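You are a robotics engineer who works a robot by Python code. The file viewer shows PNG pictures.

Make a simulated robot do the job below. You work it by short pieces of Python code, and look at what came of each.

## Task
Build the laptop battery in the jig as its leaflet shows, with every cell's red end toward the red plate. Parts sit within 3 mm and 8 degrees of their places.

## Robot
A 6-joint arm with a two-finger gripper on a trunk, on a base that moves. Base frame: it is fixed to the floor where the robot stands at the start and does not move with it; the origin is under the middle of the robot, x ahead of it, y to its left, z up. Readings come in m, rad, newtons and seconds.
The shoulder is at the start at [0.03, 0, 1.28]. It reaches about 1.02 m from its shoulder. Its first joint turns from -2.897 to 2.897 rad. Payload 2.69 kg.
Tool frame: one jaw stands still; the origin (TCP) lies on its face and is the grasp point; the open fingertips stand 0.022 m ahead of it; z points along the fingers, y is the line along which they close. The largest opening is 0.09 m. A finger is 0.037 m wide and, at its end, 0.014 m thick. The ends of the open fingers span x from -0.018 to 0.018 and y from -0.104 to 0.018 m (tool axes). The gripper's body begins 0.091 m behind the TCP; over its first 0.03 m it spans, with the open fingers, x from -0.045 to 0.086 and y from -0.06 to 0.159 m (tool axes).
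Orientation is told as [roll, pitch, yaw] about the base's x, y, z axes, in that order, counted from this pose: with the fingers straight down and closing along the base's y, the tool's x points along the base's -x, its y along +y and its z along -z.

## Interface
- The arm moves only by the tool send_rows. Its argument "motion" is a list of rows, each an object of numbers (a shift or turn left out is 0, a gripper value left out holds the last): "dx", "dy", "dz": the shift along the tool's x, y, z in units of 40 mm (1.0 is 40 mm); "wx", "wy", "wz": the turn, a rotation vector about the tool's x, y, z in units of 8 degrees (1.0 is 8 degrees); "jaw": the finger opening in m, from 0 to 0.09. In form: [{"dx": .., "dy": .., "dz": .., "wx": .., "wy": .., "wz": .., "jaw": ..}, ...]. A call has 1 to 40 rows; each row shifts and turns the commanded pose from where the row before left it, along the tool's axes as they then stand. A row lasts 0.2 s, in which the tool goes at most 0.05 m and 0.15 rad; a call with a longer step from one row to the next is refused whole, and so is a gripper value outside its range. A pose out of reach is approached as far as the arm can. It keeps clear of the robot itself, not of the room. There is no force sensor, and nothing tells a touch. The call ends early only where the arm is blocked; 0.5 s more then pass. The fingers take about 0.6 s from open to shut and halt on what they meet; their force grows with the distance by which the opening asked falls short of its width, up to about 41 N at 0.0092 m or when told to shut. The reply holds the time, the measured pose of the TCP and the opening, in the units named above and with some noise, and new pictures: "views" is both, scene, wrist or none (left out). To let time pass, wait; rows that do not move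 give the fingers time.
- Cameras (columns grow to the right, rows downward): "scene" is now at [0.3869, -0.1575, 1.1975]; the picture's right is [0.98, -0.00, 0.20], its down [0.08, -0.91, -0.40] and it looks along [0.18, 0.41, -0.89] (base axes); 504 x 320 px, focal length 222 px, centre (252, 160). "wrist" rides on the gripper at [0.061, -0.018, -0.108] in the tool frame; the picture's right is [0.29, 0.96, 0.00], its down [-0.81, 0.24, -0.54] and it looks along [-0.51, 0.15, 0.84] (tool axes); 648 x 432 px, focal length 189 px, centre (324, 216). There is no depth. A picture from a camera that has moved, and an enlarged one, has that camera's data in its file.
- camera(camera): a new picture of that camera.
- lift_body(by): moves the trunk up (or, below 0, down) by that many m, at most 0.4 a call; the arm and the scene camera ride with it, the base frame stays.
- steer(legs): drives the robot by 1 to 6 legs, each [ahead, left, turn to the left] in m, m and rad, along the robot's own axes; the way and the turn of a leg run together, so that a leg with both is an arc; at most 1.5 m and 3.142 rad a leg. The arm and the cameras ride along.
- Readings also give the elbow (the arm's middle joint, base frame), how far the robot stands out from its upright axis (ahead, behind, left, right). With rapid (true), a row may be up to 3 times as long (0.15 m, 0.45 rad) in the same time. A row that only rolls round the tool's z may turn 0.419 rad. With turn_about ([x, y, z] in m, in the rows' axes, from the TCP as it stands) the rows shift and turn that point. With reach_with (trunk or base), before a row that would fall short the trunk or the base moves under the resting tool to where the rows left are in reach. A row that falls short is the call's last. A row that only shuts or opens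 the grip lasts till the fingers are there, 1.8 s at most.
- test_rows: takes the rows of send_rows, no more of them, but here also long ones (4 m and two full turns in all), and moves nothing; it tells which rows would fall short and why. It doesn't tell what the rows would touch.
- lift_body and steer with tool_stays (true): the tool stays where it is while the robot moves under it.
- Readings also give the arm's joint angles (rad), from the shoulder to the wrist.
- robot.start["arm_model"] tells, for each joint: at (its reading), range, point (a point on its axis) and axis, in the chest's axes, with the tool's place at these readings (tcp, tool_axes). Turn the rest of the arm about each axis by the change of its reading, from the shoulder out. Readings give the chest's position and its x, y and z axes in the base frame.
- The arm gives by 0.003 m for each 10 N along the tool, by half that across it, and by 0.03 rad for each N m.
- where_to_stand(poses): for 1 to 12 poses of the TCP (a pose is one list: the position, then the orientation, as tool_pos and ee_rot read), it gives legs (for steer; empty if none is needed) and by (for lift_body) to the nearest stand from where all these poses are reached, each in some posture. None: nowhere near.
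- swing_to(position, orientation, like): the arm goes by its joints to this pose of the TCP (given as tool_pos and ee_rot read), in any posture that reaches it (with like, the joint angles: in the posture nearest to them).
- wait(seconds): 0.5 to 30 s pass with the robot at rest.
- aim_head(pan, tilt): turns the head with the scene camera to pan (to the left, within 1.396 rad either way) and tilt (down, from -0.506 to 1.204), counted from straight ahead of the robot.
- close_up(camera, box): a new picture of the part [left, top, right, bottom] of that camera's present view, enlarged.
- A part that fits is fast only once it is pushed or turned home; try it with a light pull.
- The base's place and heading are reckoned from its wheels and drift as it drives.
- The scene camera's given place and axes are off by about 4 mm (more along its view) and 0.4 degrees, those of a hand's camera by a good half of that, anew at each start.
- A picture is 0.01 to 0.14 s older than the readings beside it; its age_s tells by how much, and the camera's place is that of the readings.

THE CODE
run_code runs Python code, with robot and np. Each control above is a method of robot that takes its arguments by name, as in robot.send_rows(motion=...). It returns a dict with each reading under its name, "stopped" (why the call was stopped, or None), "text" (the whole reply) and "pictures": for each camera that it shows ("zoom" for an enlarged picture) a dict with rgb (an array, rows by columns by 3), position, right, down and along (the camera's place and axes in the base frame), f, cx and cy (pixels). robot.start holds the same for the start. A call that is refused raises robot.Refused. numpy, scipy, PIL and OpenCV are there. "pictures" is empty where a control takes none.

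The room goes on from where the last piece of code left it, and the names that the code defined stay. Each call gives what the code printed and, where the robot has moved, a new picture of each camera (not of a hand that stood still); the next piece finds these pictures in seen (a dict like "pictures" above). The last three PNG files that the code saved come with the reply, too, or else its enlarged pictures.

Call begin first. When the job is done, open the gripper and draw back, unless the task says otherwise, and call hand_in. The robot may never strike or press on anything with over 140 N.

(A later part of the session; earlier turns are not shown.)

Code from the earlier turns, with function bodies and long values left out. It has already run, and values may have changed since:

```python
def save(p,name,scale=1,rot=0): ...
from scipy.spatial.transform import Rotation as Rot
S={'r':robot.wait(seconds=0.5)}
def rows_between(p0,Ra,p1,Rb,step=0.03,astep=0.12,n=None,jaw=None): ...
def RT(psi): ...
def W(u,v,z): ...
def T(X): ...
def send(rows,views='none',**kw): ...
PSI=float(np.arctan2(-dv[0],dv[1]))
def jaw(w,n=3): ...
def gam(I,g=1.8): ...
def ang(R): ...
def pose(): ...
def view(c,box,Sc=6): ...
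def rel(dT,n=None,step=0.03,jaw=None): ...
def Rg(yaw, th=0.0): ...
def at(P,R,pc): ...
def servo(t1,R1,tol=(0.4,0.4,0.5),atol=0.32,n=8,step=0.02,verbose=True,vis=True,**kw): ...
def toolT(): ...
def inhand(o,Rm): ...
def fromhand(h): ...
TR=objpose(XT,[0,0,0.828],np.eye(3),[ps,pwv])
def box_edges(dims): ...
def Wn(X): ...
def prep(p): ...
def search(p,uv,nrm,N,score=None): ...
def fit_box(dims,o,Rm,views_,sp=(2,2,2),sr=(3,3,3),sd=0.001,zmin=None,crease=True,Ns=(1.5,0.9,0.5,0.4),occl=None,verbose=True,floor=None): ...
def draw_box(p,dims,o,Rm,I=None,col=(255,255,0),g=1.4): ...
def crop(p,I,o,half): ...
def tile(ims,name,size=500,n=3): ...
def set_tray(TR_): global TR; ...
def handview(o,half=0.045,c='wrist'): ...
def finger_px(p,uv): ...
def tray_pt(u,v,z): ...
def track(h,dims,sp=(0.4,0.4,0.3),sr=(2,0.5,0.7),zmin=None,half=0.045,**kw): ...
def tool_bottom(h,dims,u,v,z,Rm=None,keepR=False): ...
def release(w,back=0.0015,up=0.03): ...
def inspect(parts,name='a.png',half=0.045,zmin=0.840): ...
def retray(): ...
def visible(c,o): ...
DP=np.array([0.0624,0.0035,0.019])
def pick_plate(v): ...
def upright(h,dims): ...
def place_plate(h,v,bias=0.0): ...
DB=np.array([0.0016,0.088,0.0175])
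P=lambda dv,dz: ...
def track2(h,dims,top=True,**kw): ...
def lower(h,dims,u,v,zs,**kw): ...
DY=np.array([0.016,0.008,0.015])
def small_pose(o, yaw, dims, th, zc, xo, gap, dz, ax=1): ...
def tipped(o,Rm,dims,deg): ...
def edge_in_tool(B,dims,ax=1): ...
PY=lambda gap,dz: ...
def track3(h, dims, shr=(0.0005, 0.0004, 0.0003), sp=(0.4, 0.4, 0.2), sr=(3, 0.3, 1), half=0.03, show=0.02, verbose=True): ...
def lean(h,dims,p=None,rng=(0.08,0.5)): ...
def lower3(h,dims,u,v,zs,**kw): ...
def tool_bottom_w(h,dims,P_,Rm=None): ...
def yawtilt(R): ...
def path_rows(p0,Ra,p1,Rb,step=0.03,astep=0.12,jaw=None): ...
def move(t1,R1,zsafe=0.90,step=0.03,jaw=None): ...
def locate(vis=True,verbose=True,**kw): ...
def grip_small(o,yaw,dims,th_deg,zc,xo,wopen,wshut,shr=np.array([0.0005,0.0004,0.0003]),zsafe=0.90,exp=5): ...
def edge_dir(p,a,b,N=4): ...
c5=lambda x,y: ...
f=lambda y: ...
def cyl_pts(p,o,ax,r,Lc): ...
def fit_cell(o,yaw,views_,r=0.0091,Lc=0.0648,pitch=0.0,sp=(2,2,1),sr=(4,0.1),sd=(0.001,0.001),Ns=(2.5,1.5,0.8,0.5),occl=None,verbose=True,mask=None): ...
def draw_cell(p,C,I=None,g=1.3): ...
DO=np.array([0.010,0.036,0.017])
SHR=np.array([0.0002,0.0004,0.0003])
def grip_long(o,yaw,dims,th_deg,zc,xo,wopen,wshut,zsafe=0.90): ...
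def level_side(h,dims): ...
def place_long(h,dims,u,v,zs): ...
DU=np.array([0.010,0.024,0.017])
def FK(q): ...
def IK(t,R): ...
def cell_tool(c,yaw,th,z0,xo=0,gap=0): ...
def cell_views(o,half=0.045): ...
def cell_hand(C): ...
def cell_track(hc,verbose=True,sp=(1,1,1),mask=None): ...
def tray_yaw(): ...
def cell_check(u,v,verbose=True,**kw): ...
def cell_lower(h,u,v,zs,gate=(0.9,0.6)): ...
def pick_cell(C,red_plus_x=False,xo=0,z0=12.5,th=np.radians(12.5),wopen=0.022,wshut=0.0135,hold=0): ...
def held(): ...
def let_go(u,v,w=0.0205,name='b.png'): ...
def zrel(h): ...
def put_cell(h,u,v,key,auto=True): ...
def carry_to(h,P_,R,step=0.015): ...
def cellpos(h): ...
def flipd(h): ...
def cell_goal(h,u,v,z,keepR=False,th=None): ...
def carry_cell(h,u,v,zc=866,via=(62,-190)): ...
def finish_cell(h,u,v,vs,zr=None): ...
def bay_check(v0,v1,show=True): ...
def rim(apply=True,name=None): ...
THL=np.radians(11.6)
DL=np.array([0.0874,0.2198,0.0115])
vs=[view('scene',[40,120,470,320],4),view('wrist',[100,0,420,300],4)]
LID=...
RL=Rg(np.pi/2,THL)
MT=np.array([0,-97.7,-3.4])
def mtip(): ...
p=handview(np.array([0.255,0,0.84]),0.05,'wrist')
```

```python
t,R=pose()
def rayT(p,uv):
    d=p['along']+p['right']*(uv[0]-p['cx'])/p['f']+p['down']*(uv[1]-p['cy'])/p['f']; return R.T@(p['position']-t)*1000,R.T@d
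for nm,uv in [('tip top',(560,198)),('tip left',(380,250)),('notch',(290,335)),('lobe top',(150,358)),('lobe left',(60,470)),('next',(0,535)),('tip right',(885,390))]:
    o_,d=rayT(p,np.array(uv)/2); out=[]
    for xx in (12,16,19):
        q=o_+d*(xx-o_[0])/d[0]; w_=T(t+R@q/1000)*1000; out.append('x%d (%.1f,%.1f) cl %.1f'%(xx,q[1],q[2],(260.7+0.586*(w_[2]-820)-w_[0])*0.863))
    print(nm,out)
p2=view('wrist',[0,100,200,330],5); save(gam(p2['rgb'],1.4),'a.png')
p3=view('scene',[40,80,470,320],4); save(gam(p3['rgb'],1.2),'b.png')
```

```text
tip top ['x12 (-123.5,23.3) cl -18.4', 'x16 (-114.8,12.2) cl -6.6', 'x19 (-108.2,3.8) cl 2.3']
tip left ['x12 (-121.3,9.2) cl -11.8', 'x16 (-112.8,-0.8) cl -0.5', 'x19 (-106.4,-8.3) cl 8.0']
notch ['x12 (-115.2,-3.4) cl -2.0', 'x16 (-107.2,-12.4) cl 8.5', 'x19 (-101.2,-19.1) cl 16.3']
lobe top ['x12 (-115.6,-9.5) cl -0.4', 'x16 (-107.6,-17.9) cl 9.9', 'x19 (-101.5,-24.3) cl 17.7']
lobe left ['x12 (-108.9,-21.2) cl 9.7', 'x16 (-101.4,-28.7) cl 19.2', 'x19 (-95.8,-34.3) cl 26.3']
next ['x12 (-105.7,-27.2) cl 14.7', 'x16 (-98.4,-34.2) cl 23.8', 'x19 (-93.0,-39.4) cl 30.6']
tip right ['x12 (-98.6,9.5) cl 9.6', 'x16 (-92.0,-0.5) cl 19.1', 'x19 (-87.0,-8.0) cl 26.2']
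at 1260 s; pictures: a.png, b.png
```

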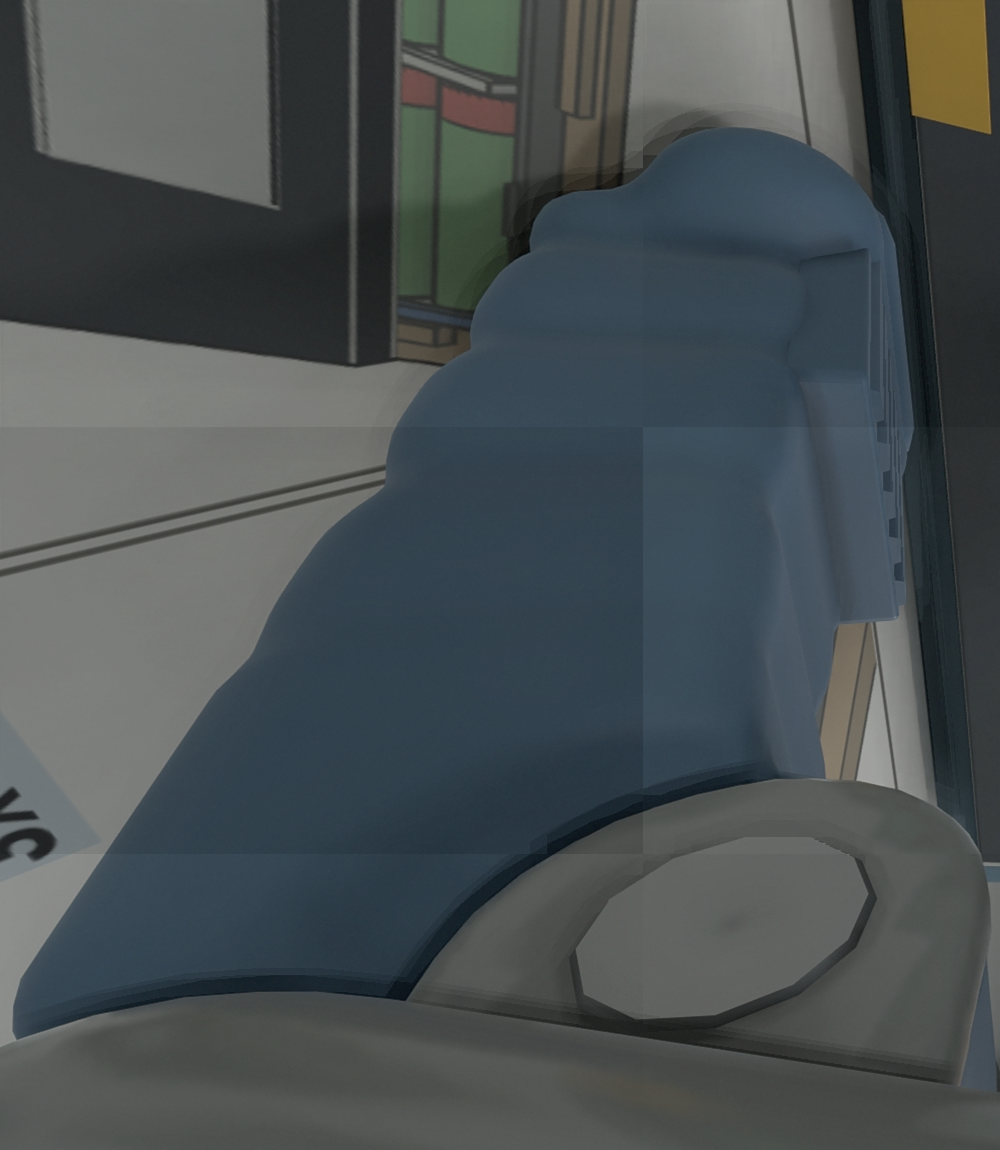

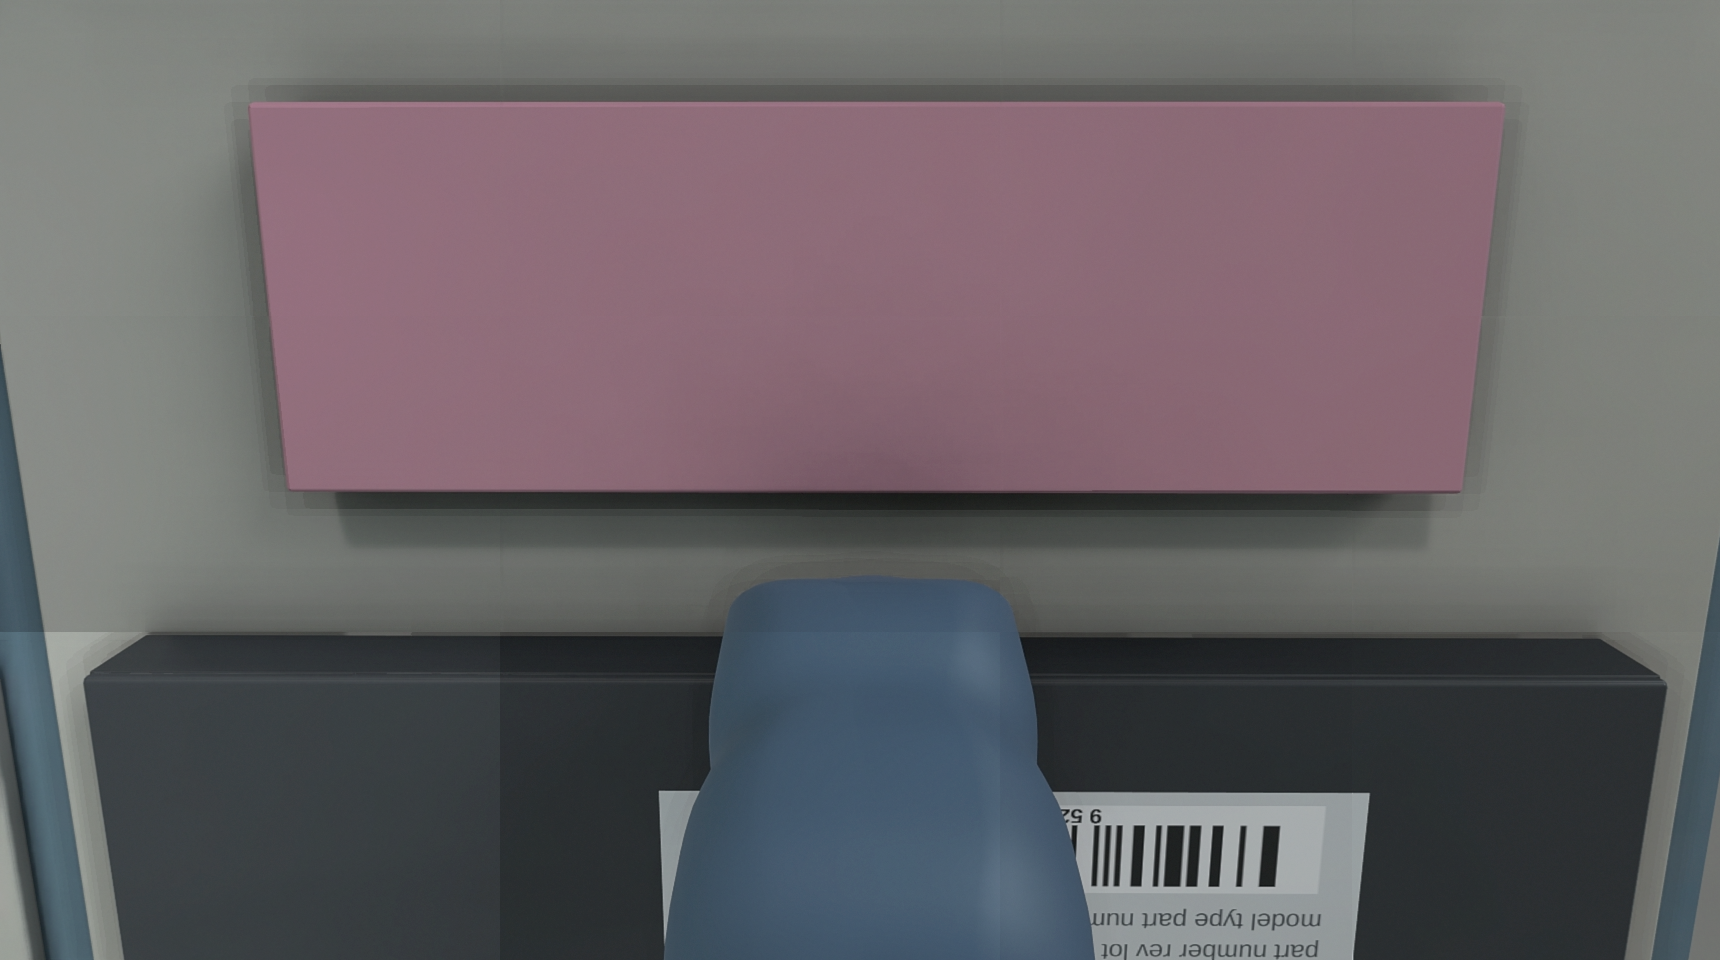

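```python
servo(at([260,0,842],RL,MT),RL,tol=(0.6,1,0.6),verbose=False); mtip()
servo(at([260,0,838.3],RL,MT),RL,tol=(0.6,1,0.5),n=4,verbose=False); mtip()
def lidfit(L,sp=(2,2,0.5),sr=(0.5,0.5,2),Ns=(2.5,1.5,0.8,0.5),sd=0.01,verbose=True):
    vs=[view('scene',[0,170,504,320],3),view('wrist',[130,0,420,330],3)]
    L=fit_box(L[0],L[1],L[2],vs,sp=sp,sr=sr,sd=sd,occl=finger_px,crease=False,Ns=Ns,verbose=verbose); S['lv']=vs; return L
LID=lidfit(LID)
for i in range(2):
    rel([-0.004,0,0],n=2); locate(verbose=False); mtip()
    LID=lidfit((LID[0],LID[1]+[-0.002,0,0],LID[2]),Ns=(3.5,2.5,1.5,0.8,0.5))
save(draw_box(S['lv'][0],*LID),'a.png'); save(draw_box(S['lv'][1],*LID),'b.png')
```

```text
moving tip centre [260.2   0.1 842.2] to leaflet 4.7 fixed tip [159.3   0.  836.7]
moving tip centre [260.4  -0.1 839.7] to leaflet 3.2 fixed tip [159.6  -0.  833.6]
box [ 88.08 219.6   11.46] at [210.9   -0.1  828.66] [ 0.08  0.09 -0.08] n [264, 390] med 0.05
moving tip centre [256.6   0.3 840. ] to leaflet 6.6 fixed tip [155.8   0.3 834.3]
box [ 88.07 219.61  11.46] at [207.74   0.26 828.5 ] [ 0.03  0.06 -0.07] n [263, 360] med 0.04
moving tip centre [253.3   0.2 840.5] to leaflet 9.8 fixed tip [152.5   0.2 834.3]
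box [ 88.07 219.62  11.47] at [204.68   0.23 828.75] [ 0.08  0.01 -0.15] n [262, 356] med 0.04
at 1267 s; pictures: scene, wrist, a.png, b.png
```

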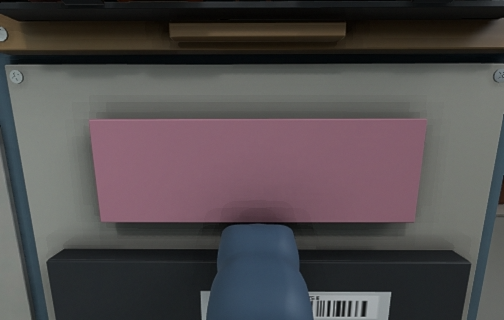

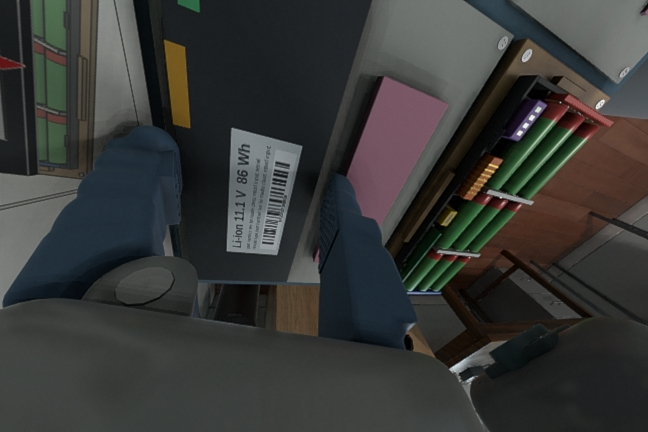

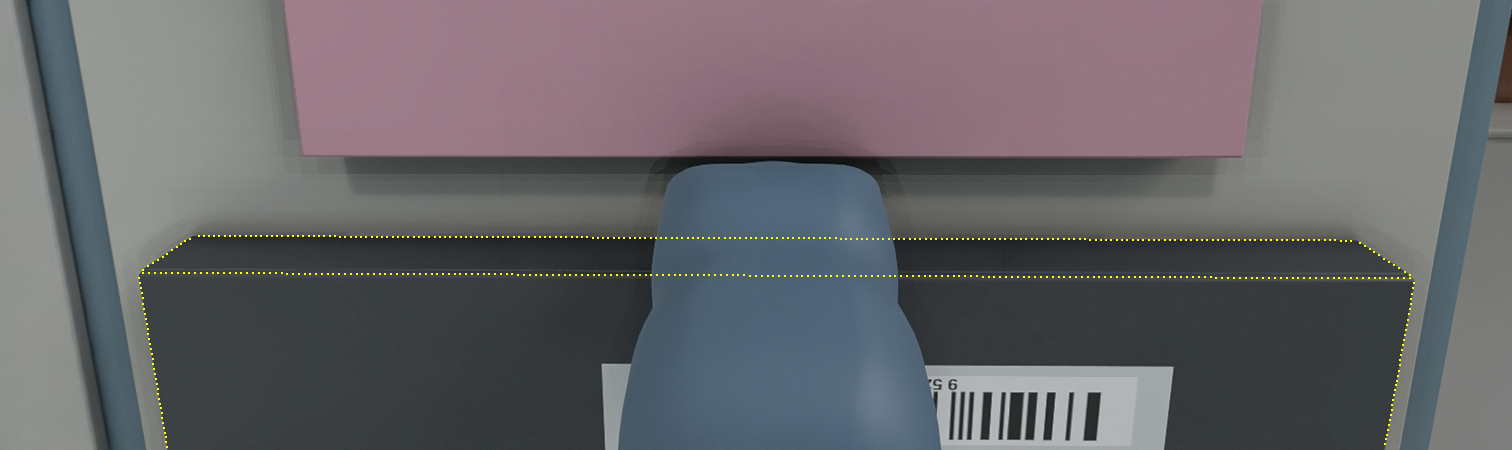

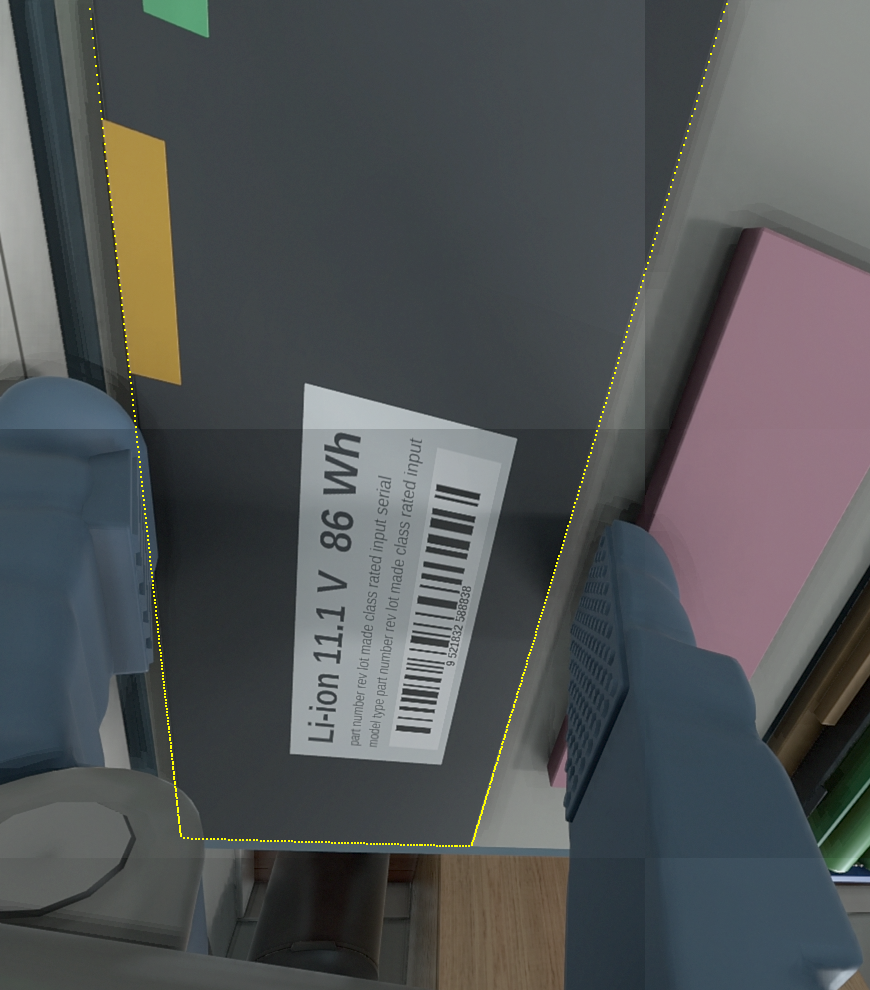

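```python
rel([-0.002,0,-0.0003],n=1); locate(verbose=False); mtip()
LID=lidfit((LID[0],LID[1]+[-0.0015,0,0],LID[2]))
rel([0.001,0,0.003],n=1); locate(verbose=False); mtip()
LID=lidfit(LID)
def lid_tool(L,gap,dz,ze=14.0):
    a=Rot.from_matrix(L[2]).as_euler('xyz')[2]; R=Rg(np.pi/2+a,THL)
    e=L[1]+L[2]@np.array([-0.0438-gap/1000,0,0]); e[2]=0.8345+dz/1000
    return W(*e)-R@np.array([0,0,ze/1000]),R
servo(*lid_tool(LID,1.8,10),tol=(0.5,0.7,0.8)); mtip()
LID=lidfit(LID)
save(draw_box(S['lv'][0],*LID),'a.png'); save(draw_box(S['lv'][1],*LID),'b.png')
```

```text
moving tip centre [251.9   0.6 840.4] to leaflet 10.9 fixed tip [151.1   0.7 834.1]
box [ 88.07 219.62  11.47] at [203.45   0.59 828.61] [ 0.01  0.04 -0.15] n [260, 365] med 0.04
moving tip centre [251.4   0.7 840.5] to leaflet 11.4 fixed tip [150.6   0.7 835.8]
box [ 88.06 219.63  11.48] at [202.97   0.62 828.42] [-0.03  0.05 -0.11] n [264, 357] med 0.04
servo it 4 at [159.92   0.75 858.1 ] err [ 0.26 -0.05  0.11] rot err [-0.27 -0.01  0.07] w 0.0901
moving tip centre [256.4   0.7 842.2] to leaflet 8.0 fixed tip [155.6   0.8 836.3]
box [ 88.06 219.63  11.48] at [200.21  -6.01 829.72] [ 4.   -0.56 -1.34] n [104, 213] med 0.10
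at 1273 s; pictures: scene, wrist, a.png, b.png
```

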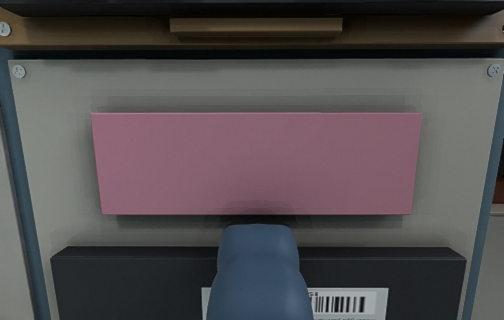

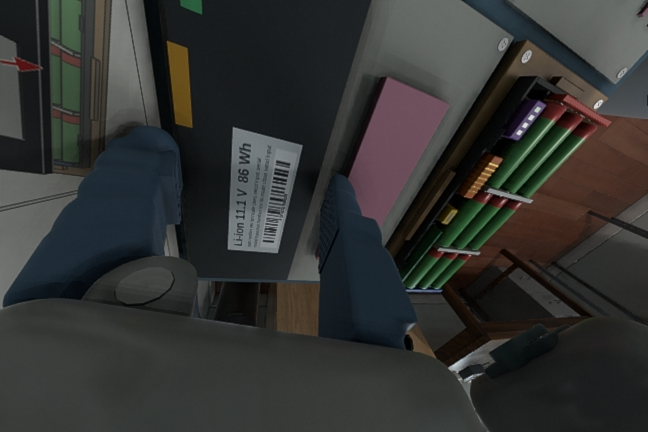

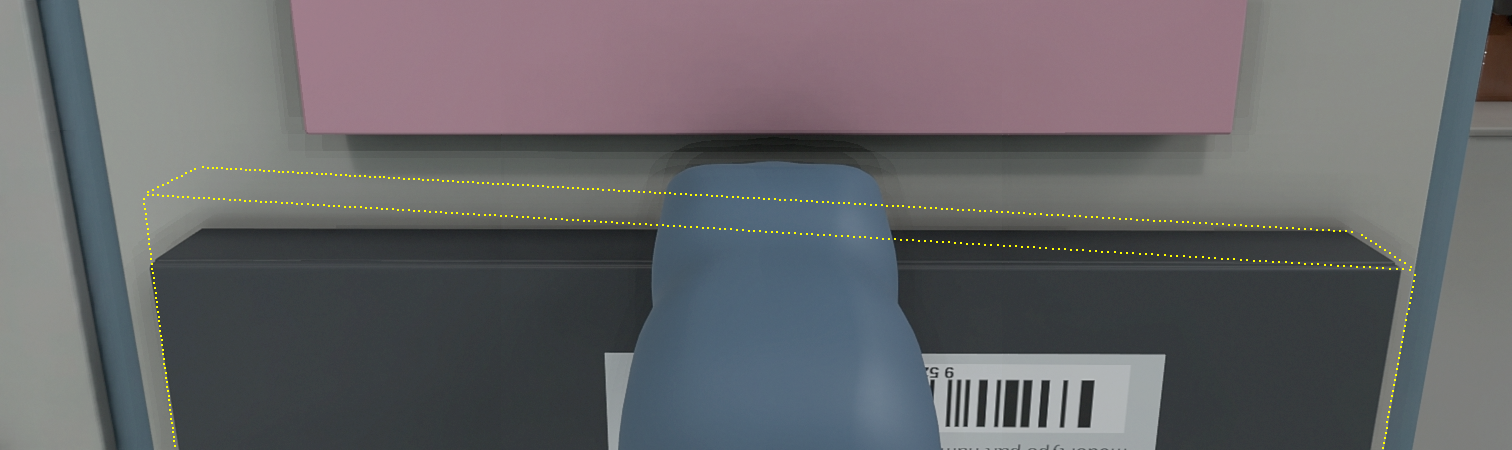

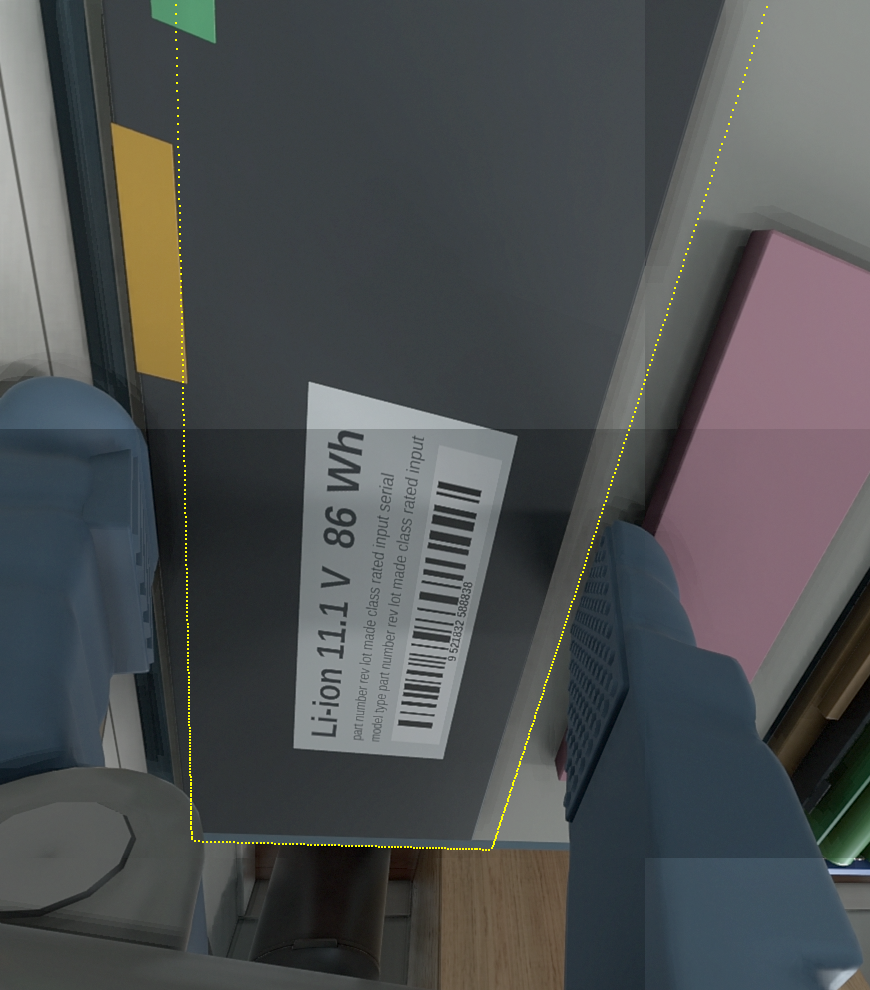

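```python
DL=np.array([0.0878,0.21965,0.01147])
LID=(DL,np.array([0.2030,0.0006,0.8285]),Rot.from_euler('z',np.radians(-0.11)).as_matrix())
LID=lidfit(LID,sp=(1,1,0.2),sr=(0.1,0.1,0.5),Ns=(1.2,0.8,0.5))
assert abs(LID[1][0]-0.203)<0.001
servo(*lid_tool(LID,1.8,4),tol=(0.5,0.8,0.8),n=4); mtip()
servo(*lid_tool(LID,1.6,0),tol=(0.5,0.8,0.5),n=4); mtip()
LID=lidfit(LID,sp=(1,1,0.2),sr=(0.1,0.1,0.5),Ns=(1.2,0.8,0.5))
save(draw_box(S['lv'][0],*LID),'a.png'); save(draw_box(S['lv'][1],*LID),'b.png')
```

```text
box [ 87.8  219.65  11.47] at [203.21   0.77 828.46] [-0.03  0.05 -0.12] n [75, 104] med 0.02
servo it 4 at [161.42   1.13 854.4 ] err [-1.   -0.27 -2.18] rot err [-0.48  0.29  0.08] w 0.0901
moving tip centre [257.9   1.  838.9] to leaflet 4.9 fixed tip [157.1   1.2 832.6]
servo it 4 at [161.09   1.27 852.36] err [-0.47 -0.41 -4.15] rot err [-1.13  0.31  0.06] w 0.0901
moving tip centre [257.8   1.1 838. ] to leaflet 4.6 fixed tip [157.1   1.4 830.5]
box [ 87.8  219.65  11.47] at [203.1    1.22 828.67] [-0.02  0.09 -0.14] n [63, 109] med 0.02
at 1282 s; pictures: scene, wrist, a.png, b.png
```

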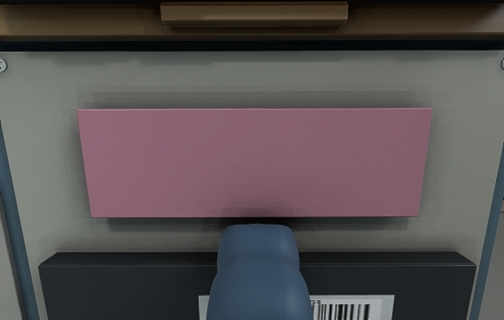

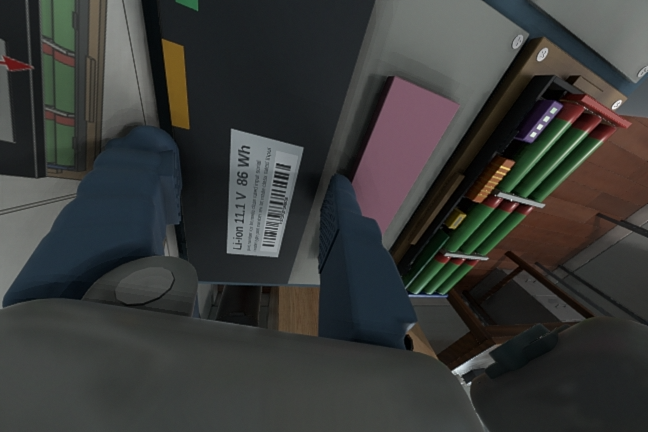

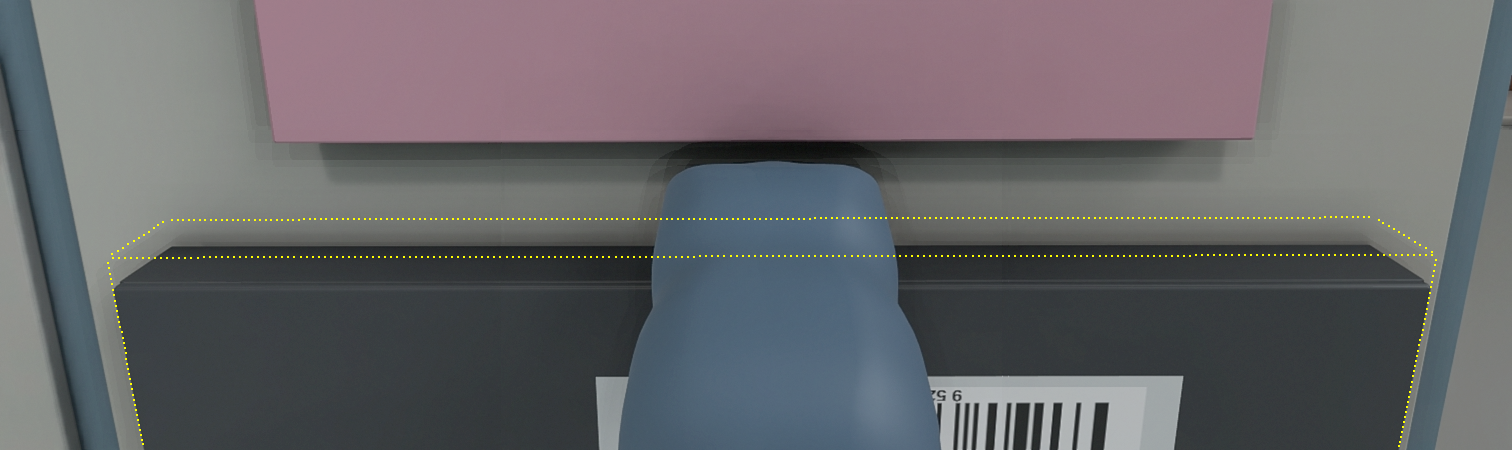

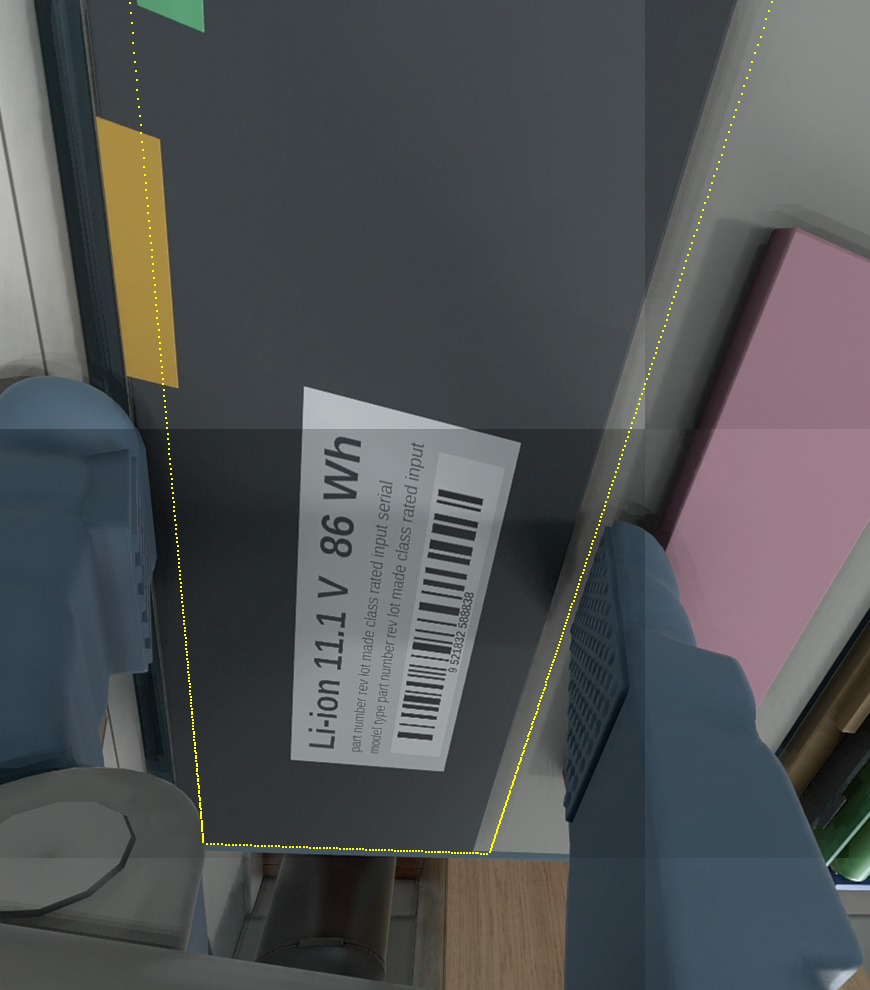

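```python
for i in range(8):
    rel([0,0,0.004],n=1); locate(verbose=False); mtip(); print(ang(pose()[1]))
    t,R=toolT()
    if (t*1000+R@MT)[2]>846: break
L0=(DL,np.array([0.2075,0.001,0.8285]),np.eye(3))
LID=lidfit(L0,sp=(3,1,0.2),sr=(0.1,0.1,0.5),Ns=(3,2,1.2,0.8,0.5))
save(draw_box(S['lv'][0],*LID),'a.png'); save(draw_box(S['lv'][1],*LID),'b.png')
```

```text
moving tip centre [258.    1.3 838.1] to leaflet 4.5 fixed tip [157.2   1.5 832. ]
[11.21 -0.23 89.9 ]
moving tip centre [257.9   1.2 837.8] to leaflet 4.4 fixed tip [157.    1.3 832.9]
[11.92 -0.18 89.9 ]
moving tip centre [258.1   1.2 838. ] to leaflet 4.4 fixed tip [157.1   1.3 834.8]
[12.85 -0.06 89.92]
moving tip centre [258.    1.1 837.9] to leaflet 4.3 fixed tip [157.1   1.2 835.9]
[13.55 -0.06 89.96]
moving tip centre [258.    1.2 838.3] to leaflet 4.6 fixed tip [157.    1.2 837.8]
[14.36 -0.07 90.04]
moving tip centre [257.9   1.1 838.4] to leaflet 4.7 fixed tip [156.9   0.9 839.2]
[15.16  0.   90.1 ]
moving tip centre [256.1   0.7 838.7] to leaflet 6.5 fixed tip [155.1   0.4 841. ]
[15.98  0.05 90.16]
moving tip centre [254.9   0.2 838.9] to leaflet 7.5 fixed tip [154.   -0.  842.6]
[16.82  0.13 90.14]
box [ 87.81 219.66  11.48] at [205.26   0.16 828.45] [-0.06 -0.07 -0.06] n [269, 379] med 0.06
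at 1290 s; pictures: scene, wrist, a.png, b.png
```

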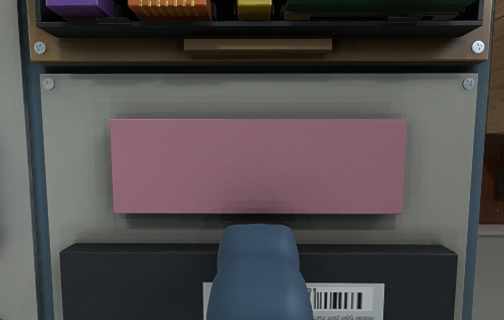

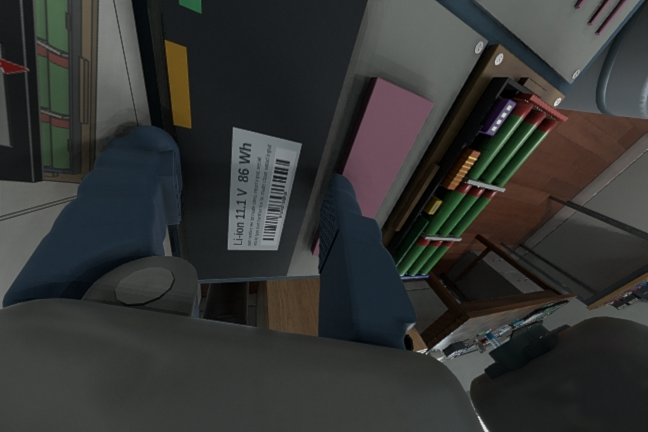

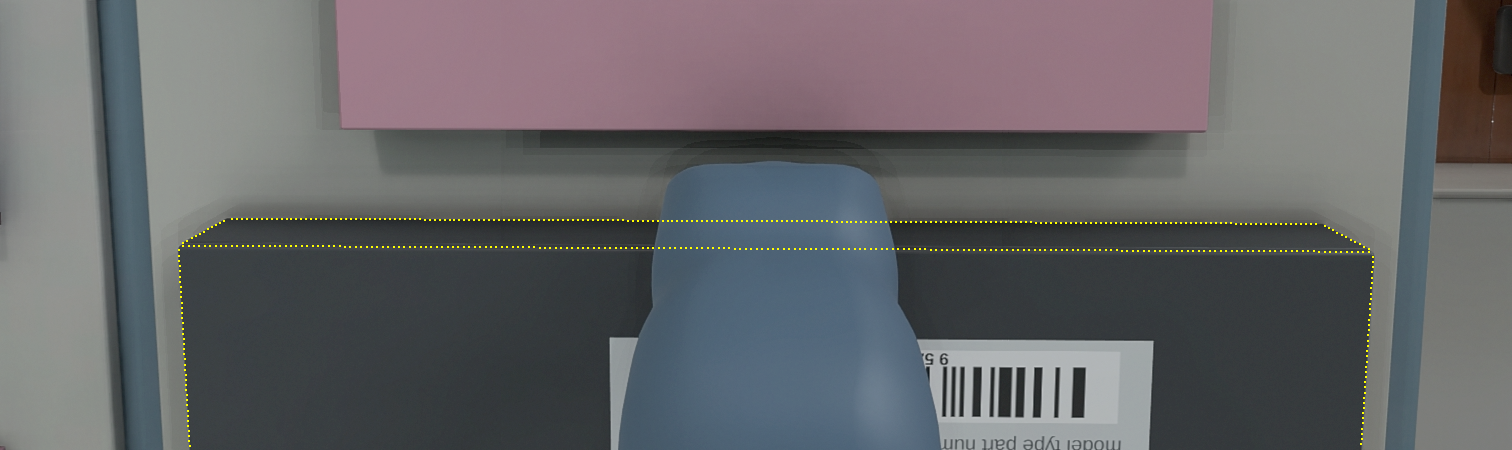

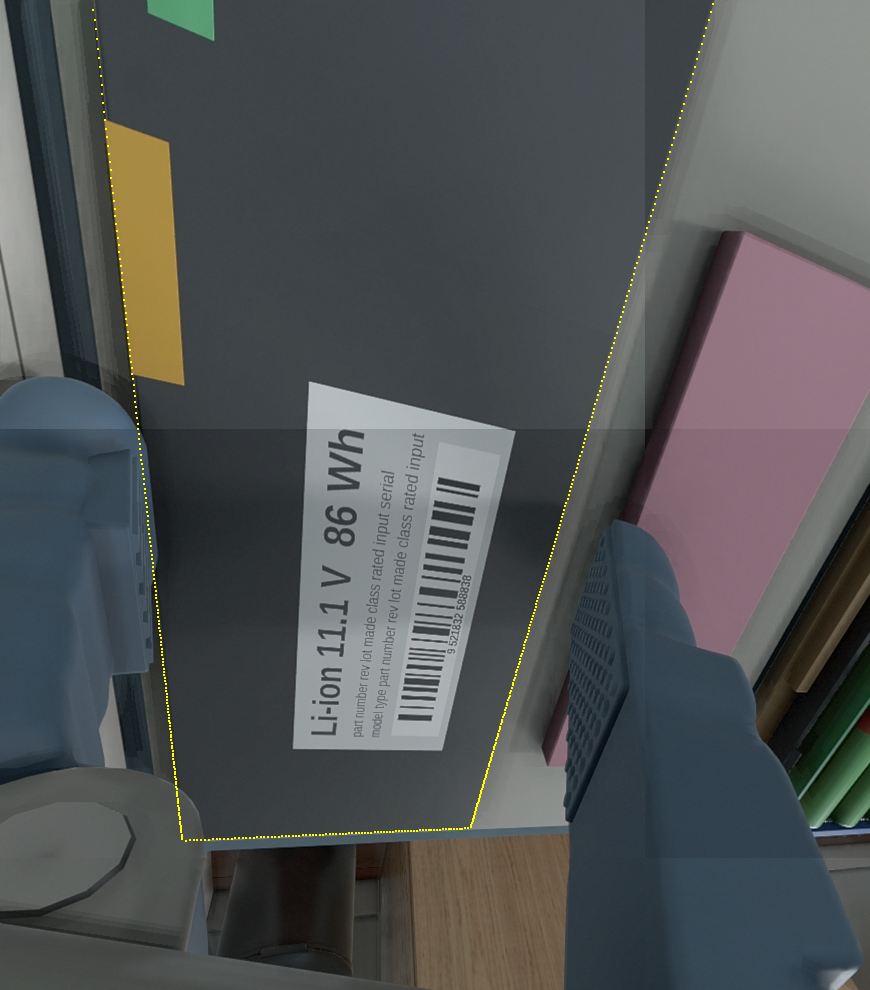

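```python
for i in range(10):
    rel([0,0,0.004],n=1); locate(verbose=False); mtip(); print(ang(pose()[1]))
    t,R=toolT()
    if (t*1000+R@MT)[2]>846: break
def servo(t1,R1,tol=(0.4,0.4,0.5),atol=0.32,n=8,step=0.02,verbose=True,vis=True,lim=3.0,**kw):
    # lim: the most (mm, and degrees) by which the commands may run ahead of what the hand really did
    if S.get('tr') is not S['r']: locate(vis=vis,verbose=False,**kw)
    lag=np.zeros(3); lagr=np.zeros(3); S['blocked']=False
    for i in range(n+1):
        t,R=pose(); e=(T(t1)-T(t))*1000; rv=np.degrees(Rot.from_matrix(R.T@R1).as_rotvec())
        if (np.all(abs(e)<=tol) and np.all(abs(rv)<=atol)) or i==n: break
        if np.linalg.norm(lag)>lim or np.linalg.norm(lagr)>1.5: S['blocked']=True; S['lag']=(lag,lagr); print('BLOCKED? lag',np.round(lag,1),np.round(lagr,1)); break
        rv=np.where(abs(rv)>atol,rv,0); d=np.where(abs(e)>0.6*np.array(tol),e,0)
        send(rows_between(t,R,t+RT(PSI)@d/1000,R@Rot.from_rotvec(np.radians(rv)).as_matrix(),step=step))
        locate(vis=vis,verbose=False,**kw); t2,R2=pose()
        lag+=d-(T(t2)-T(t))*1000; lagr+=rv-np.degrees(Rot.from_matrix(R.T@R2).as_rotvec())
    if verbose: print('servo it',i,'at',np.round(T(t)*1000,2),'err',np.round(e,2),'rot err',np.round(rv,2),'lag',np.round(lag,1),'w',S['r']['width'])
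    return e
LID=lidfit(LID,sp=(3,1,0.2),sr=(0.1,0.1,0.5),Ns=(3,2,1.2,0.8,0.5))
save(draw_box(S['lv'][0],*LID),'a.png'); save(draw_box(S['lv'][1],*LID),'b.png')
```

```text
moving tip centre [253.   -0.2 839.4] to leaflet 9.4 fixed tip [152.1  -0.4 844.5]
[17.56  0.23 90.08]
moving tip centre [252.1  -0.3 839.9] to leaflet 10.5 fixed tip [151.3  -0.2 846.4]
[18.34  0.32 89.95]
moving tip centre [251.6  -0.4 842.7] to leaflet 12.3 fixed tip [150.9  -0.2 849.8]
[18.74  0.37 89.89]
moving tip centre [251.5  -1.3 846.3] to leaflet 14.2 fixed tip [150.7  -1.1 853.4]
[18.74  0.38 89.91]
box [ 87.81 219.66  11.48] at [202.58  -0.3  828.54] [-0.01 -0.13 -0.13] n [278, 394] med 0.05
at 1295 s; pictures: scene, wrist, a.png, b.png
```

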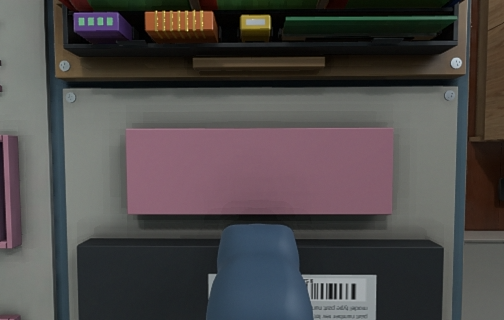

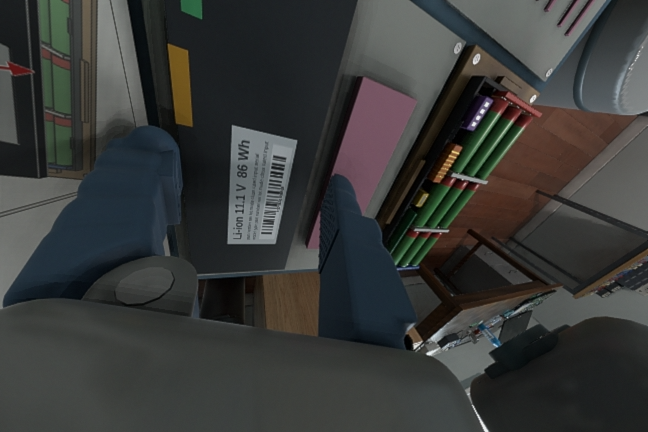

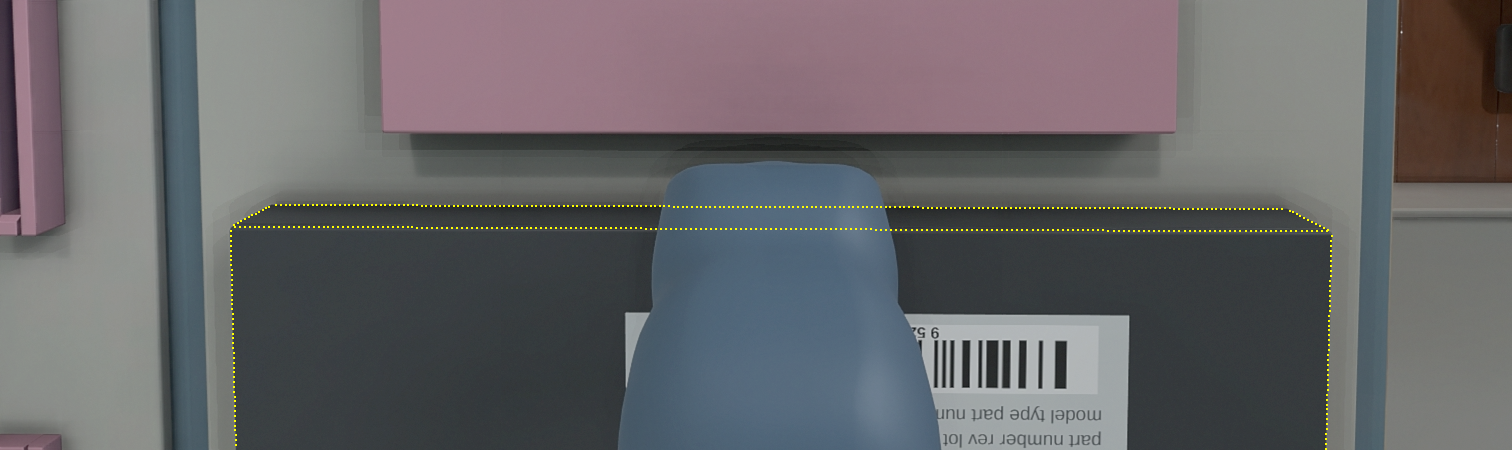

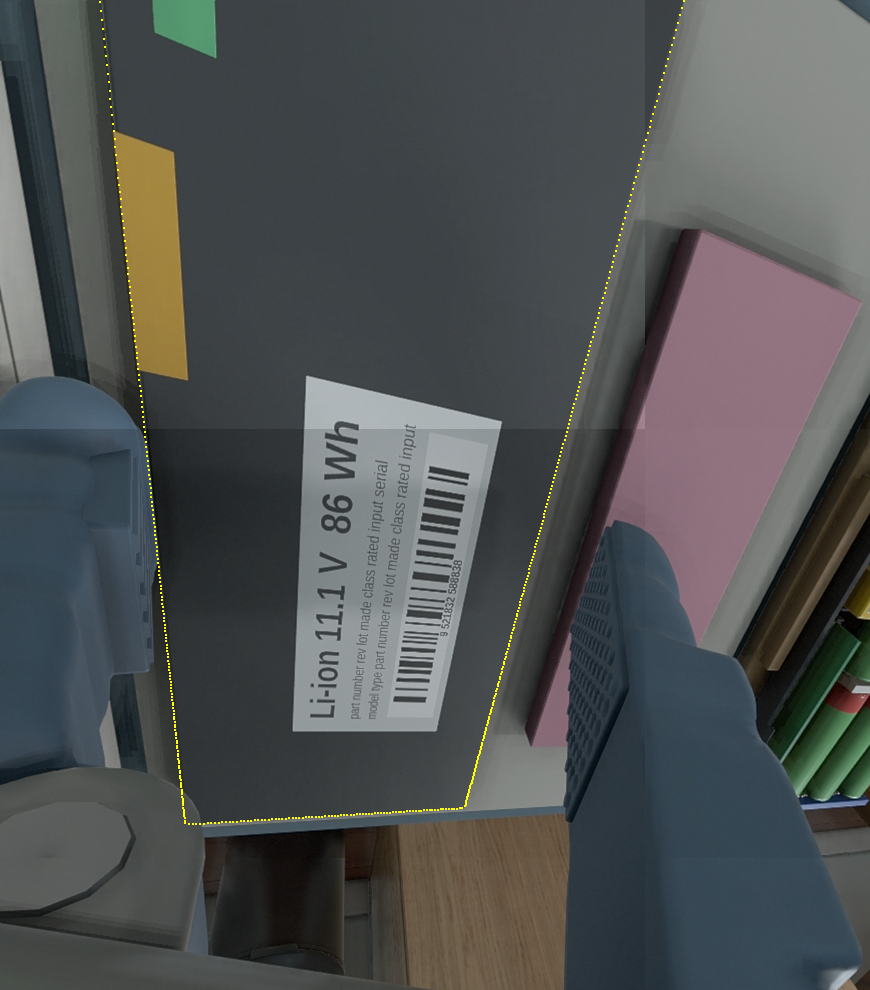

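```python
servo(*lid_tool(LID,1.8,16),tol=(0.6,0.8,1.0)); mtip()
LID=lidfit(LID,sp=(1,1,0.2),sr=(0.1,0.1,0.5),Ns=(2,1.2,0.8,0.5))
for dz in (9,4,0):
    servo(*lid_tool(LID,1.7,dz),tol=(0.5,0.8,0.7 if dz else 0.5),n=3,lim=2.0); mtip()
    if S['blocked']: break
LID=lidfit(LID,sp=(1,1,0.2),sr=(0.1,0.1,0.5),Ns=(2,1.2,0.8,0.5))
save(draw_box(S['lv'][0],*LID),'a.png'); save(draw_box(S['lv'][1],*LID),'b.png')
```

```text
servo it 1 at [160.07   0.02 865.2 ] err [-0.27 -0.23 -0.99] rot err [ 0.16 -0.05 -0.06] lag [-0.3 -0.2 -1. ] w 0.0901
moving tip centre [256.4  -0.3 848.6] to leaflet 11.2 fixed tip [155.5   0.  843.5]
box [ 87.81 219.67  11.49] at [202.57  -0.26 828.52] [-0.02 -0.11 -0.13] n [291, 420] med 0.06
servo it 3 at [159.22   0.47 856.6 ] err [ 0.67 -0.63  0.62] rot err [ 0.09 -0.1  -0.11] lag [0.1 0.4 1.4] w 0.0901
moving tip centre [255.6   0.1 840.1] to leaflet 7.6 fixed tip [154.7   0.4 834.9]
servo it 3 at [160.06   0.63 851.75] err [-0.17 -0.79  0.47] rot err [ 0.16 -0.06 -0.03] lag [ 0.3 -1.5 -0.5] w 0.0901
moving tip centre [256.4   0.4 835.2] to leaflet 4.4 fixed tip [155.5   0.6 830. ]
servo it 2 at [159.43   0.2  848.15] err [ 0.46 -0.37  0.06] rot err [ 0.11 -0.05 -0.03] lag [0.6 0.4 0.1] w 0.0901
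moving tip centre [255.8  -0.1 831.7] to leaflet 3.1 fixed tip [154.9   0.2 826.4]
box [ 87.82 219.68  11.5 ] at [202.6   -0.1  828.78] [-0.05 -0.21 -0.12] n [257, 373] med 0.07
at 1304 s; pictures: scene, wrist, a.png, b.png
```

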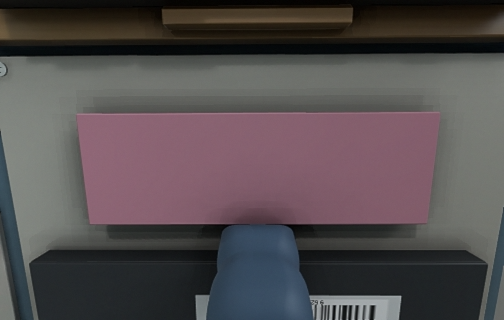

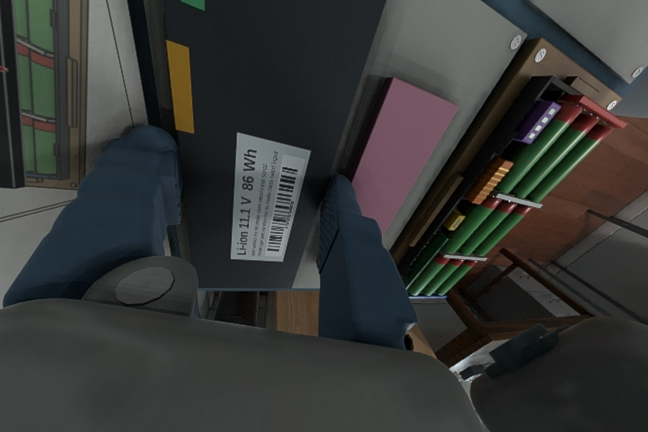

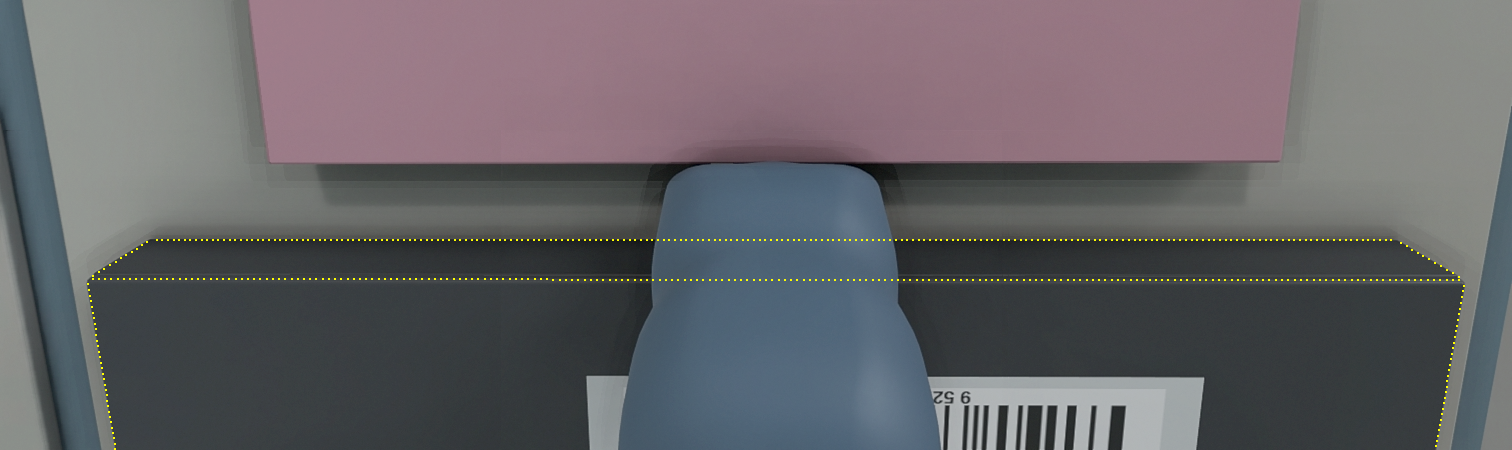

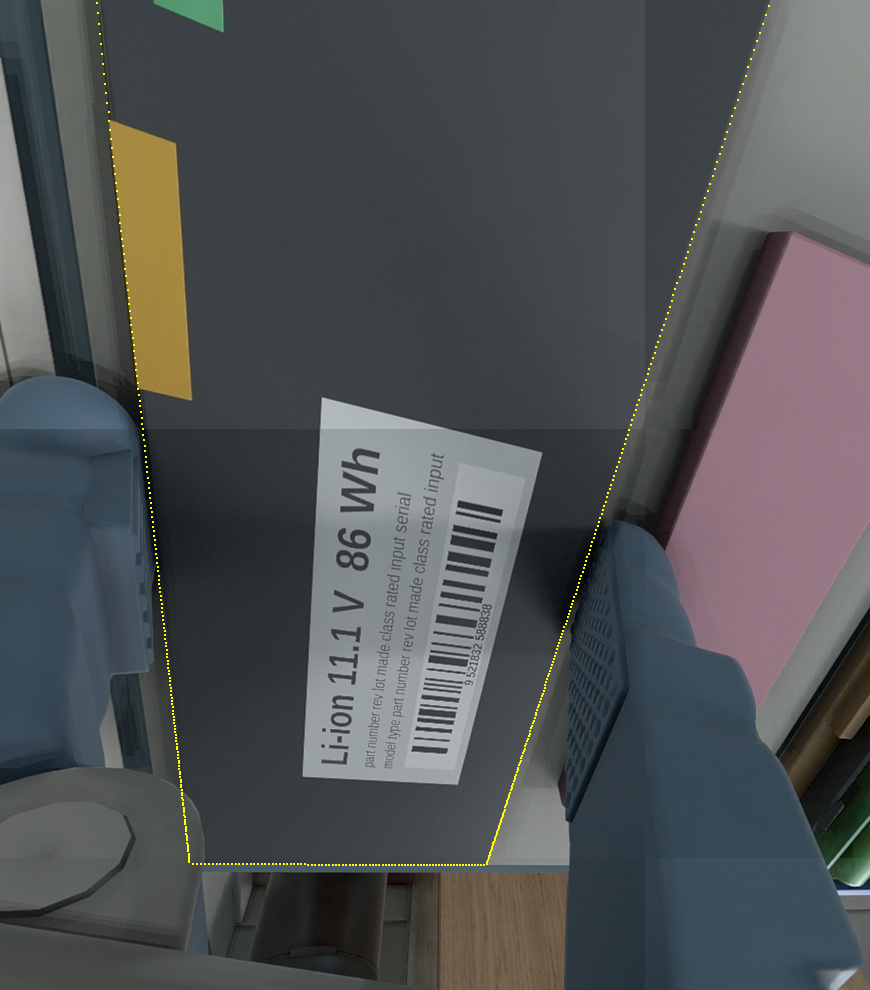

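```python
def lid_track(hl,sp=(1,1,0.7),sr=(0.7,0.7,0.7),Ns=(1.5,1.0,0.6,0.5)):
    o,Rm=fromhand(hl); L=lidfit((DL,o,Rm),sp=sp,sr=sr,Ns=Ns,verbose=False); h2=inhand(L[1],L[2])
    x=TR[1].T@(L[1]-TR[0])*1000; x[2]=(L[1][2]-DL[2]/2)*1000
    print('  lid in hand',np.round(h2[0]*1000,2),'bottom centre in tray',np.round(x,2),np.round(np.degrees(Rot.from_matrix(TR[1].T@L[2]).as_euler('xyz')),2),'n',[len(a[1]) for a in S['fitdata']],'w',S['r']['width'])
    S['L']=L; return h2,x
jaw(0.080,4); locate(verbose=False)
hl=inhand(LID[1]+[-0.0017,0,0],LID[2]); hl,x=lid_track(hl,Ns=(2.5,1.5,0.8,0.5))
rel([0,0,0.005],n=2); locate(verbose=False); hl,x=lid_track(hl,Ns=(2.5,1.5,0.8,0.5))
S['r']=robot.wait(seconds=3); locate(verbose=False); hl,x=lid_track(hl)
save(draw_box(S['lv'][0],*S['L']),'a.png'); save(draw_box(S['lv'][1],*S['L']),'b.png')
```

```text
lid in hand [  0.34 -43.68  11.45] bottom centre in tray [199.98  -0.56 823.27] [ 0.02  0.21 -0.08] n [265, 355] w 0.0863
  lid in hand [  0.29 -43.66  11.24] bottom centre in tray [199.9   -0.56 827.77] [ 0.06  0.02 -0.08] n [256, 372] w 0.0863
  lid in hand [  0.3  -43.66  11.23] bottom centre in tray [199.91  -0.58 827.74] [ 0.06 -0.02 -0.08] n [257, 367] w 0.0863
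at 1311 s; pictures: scene, wrist, a.png, b.png
```

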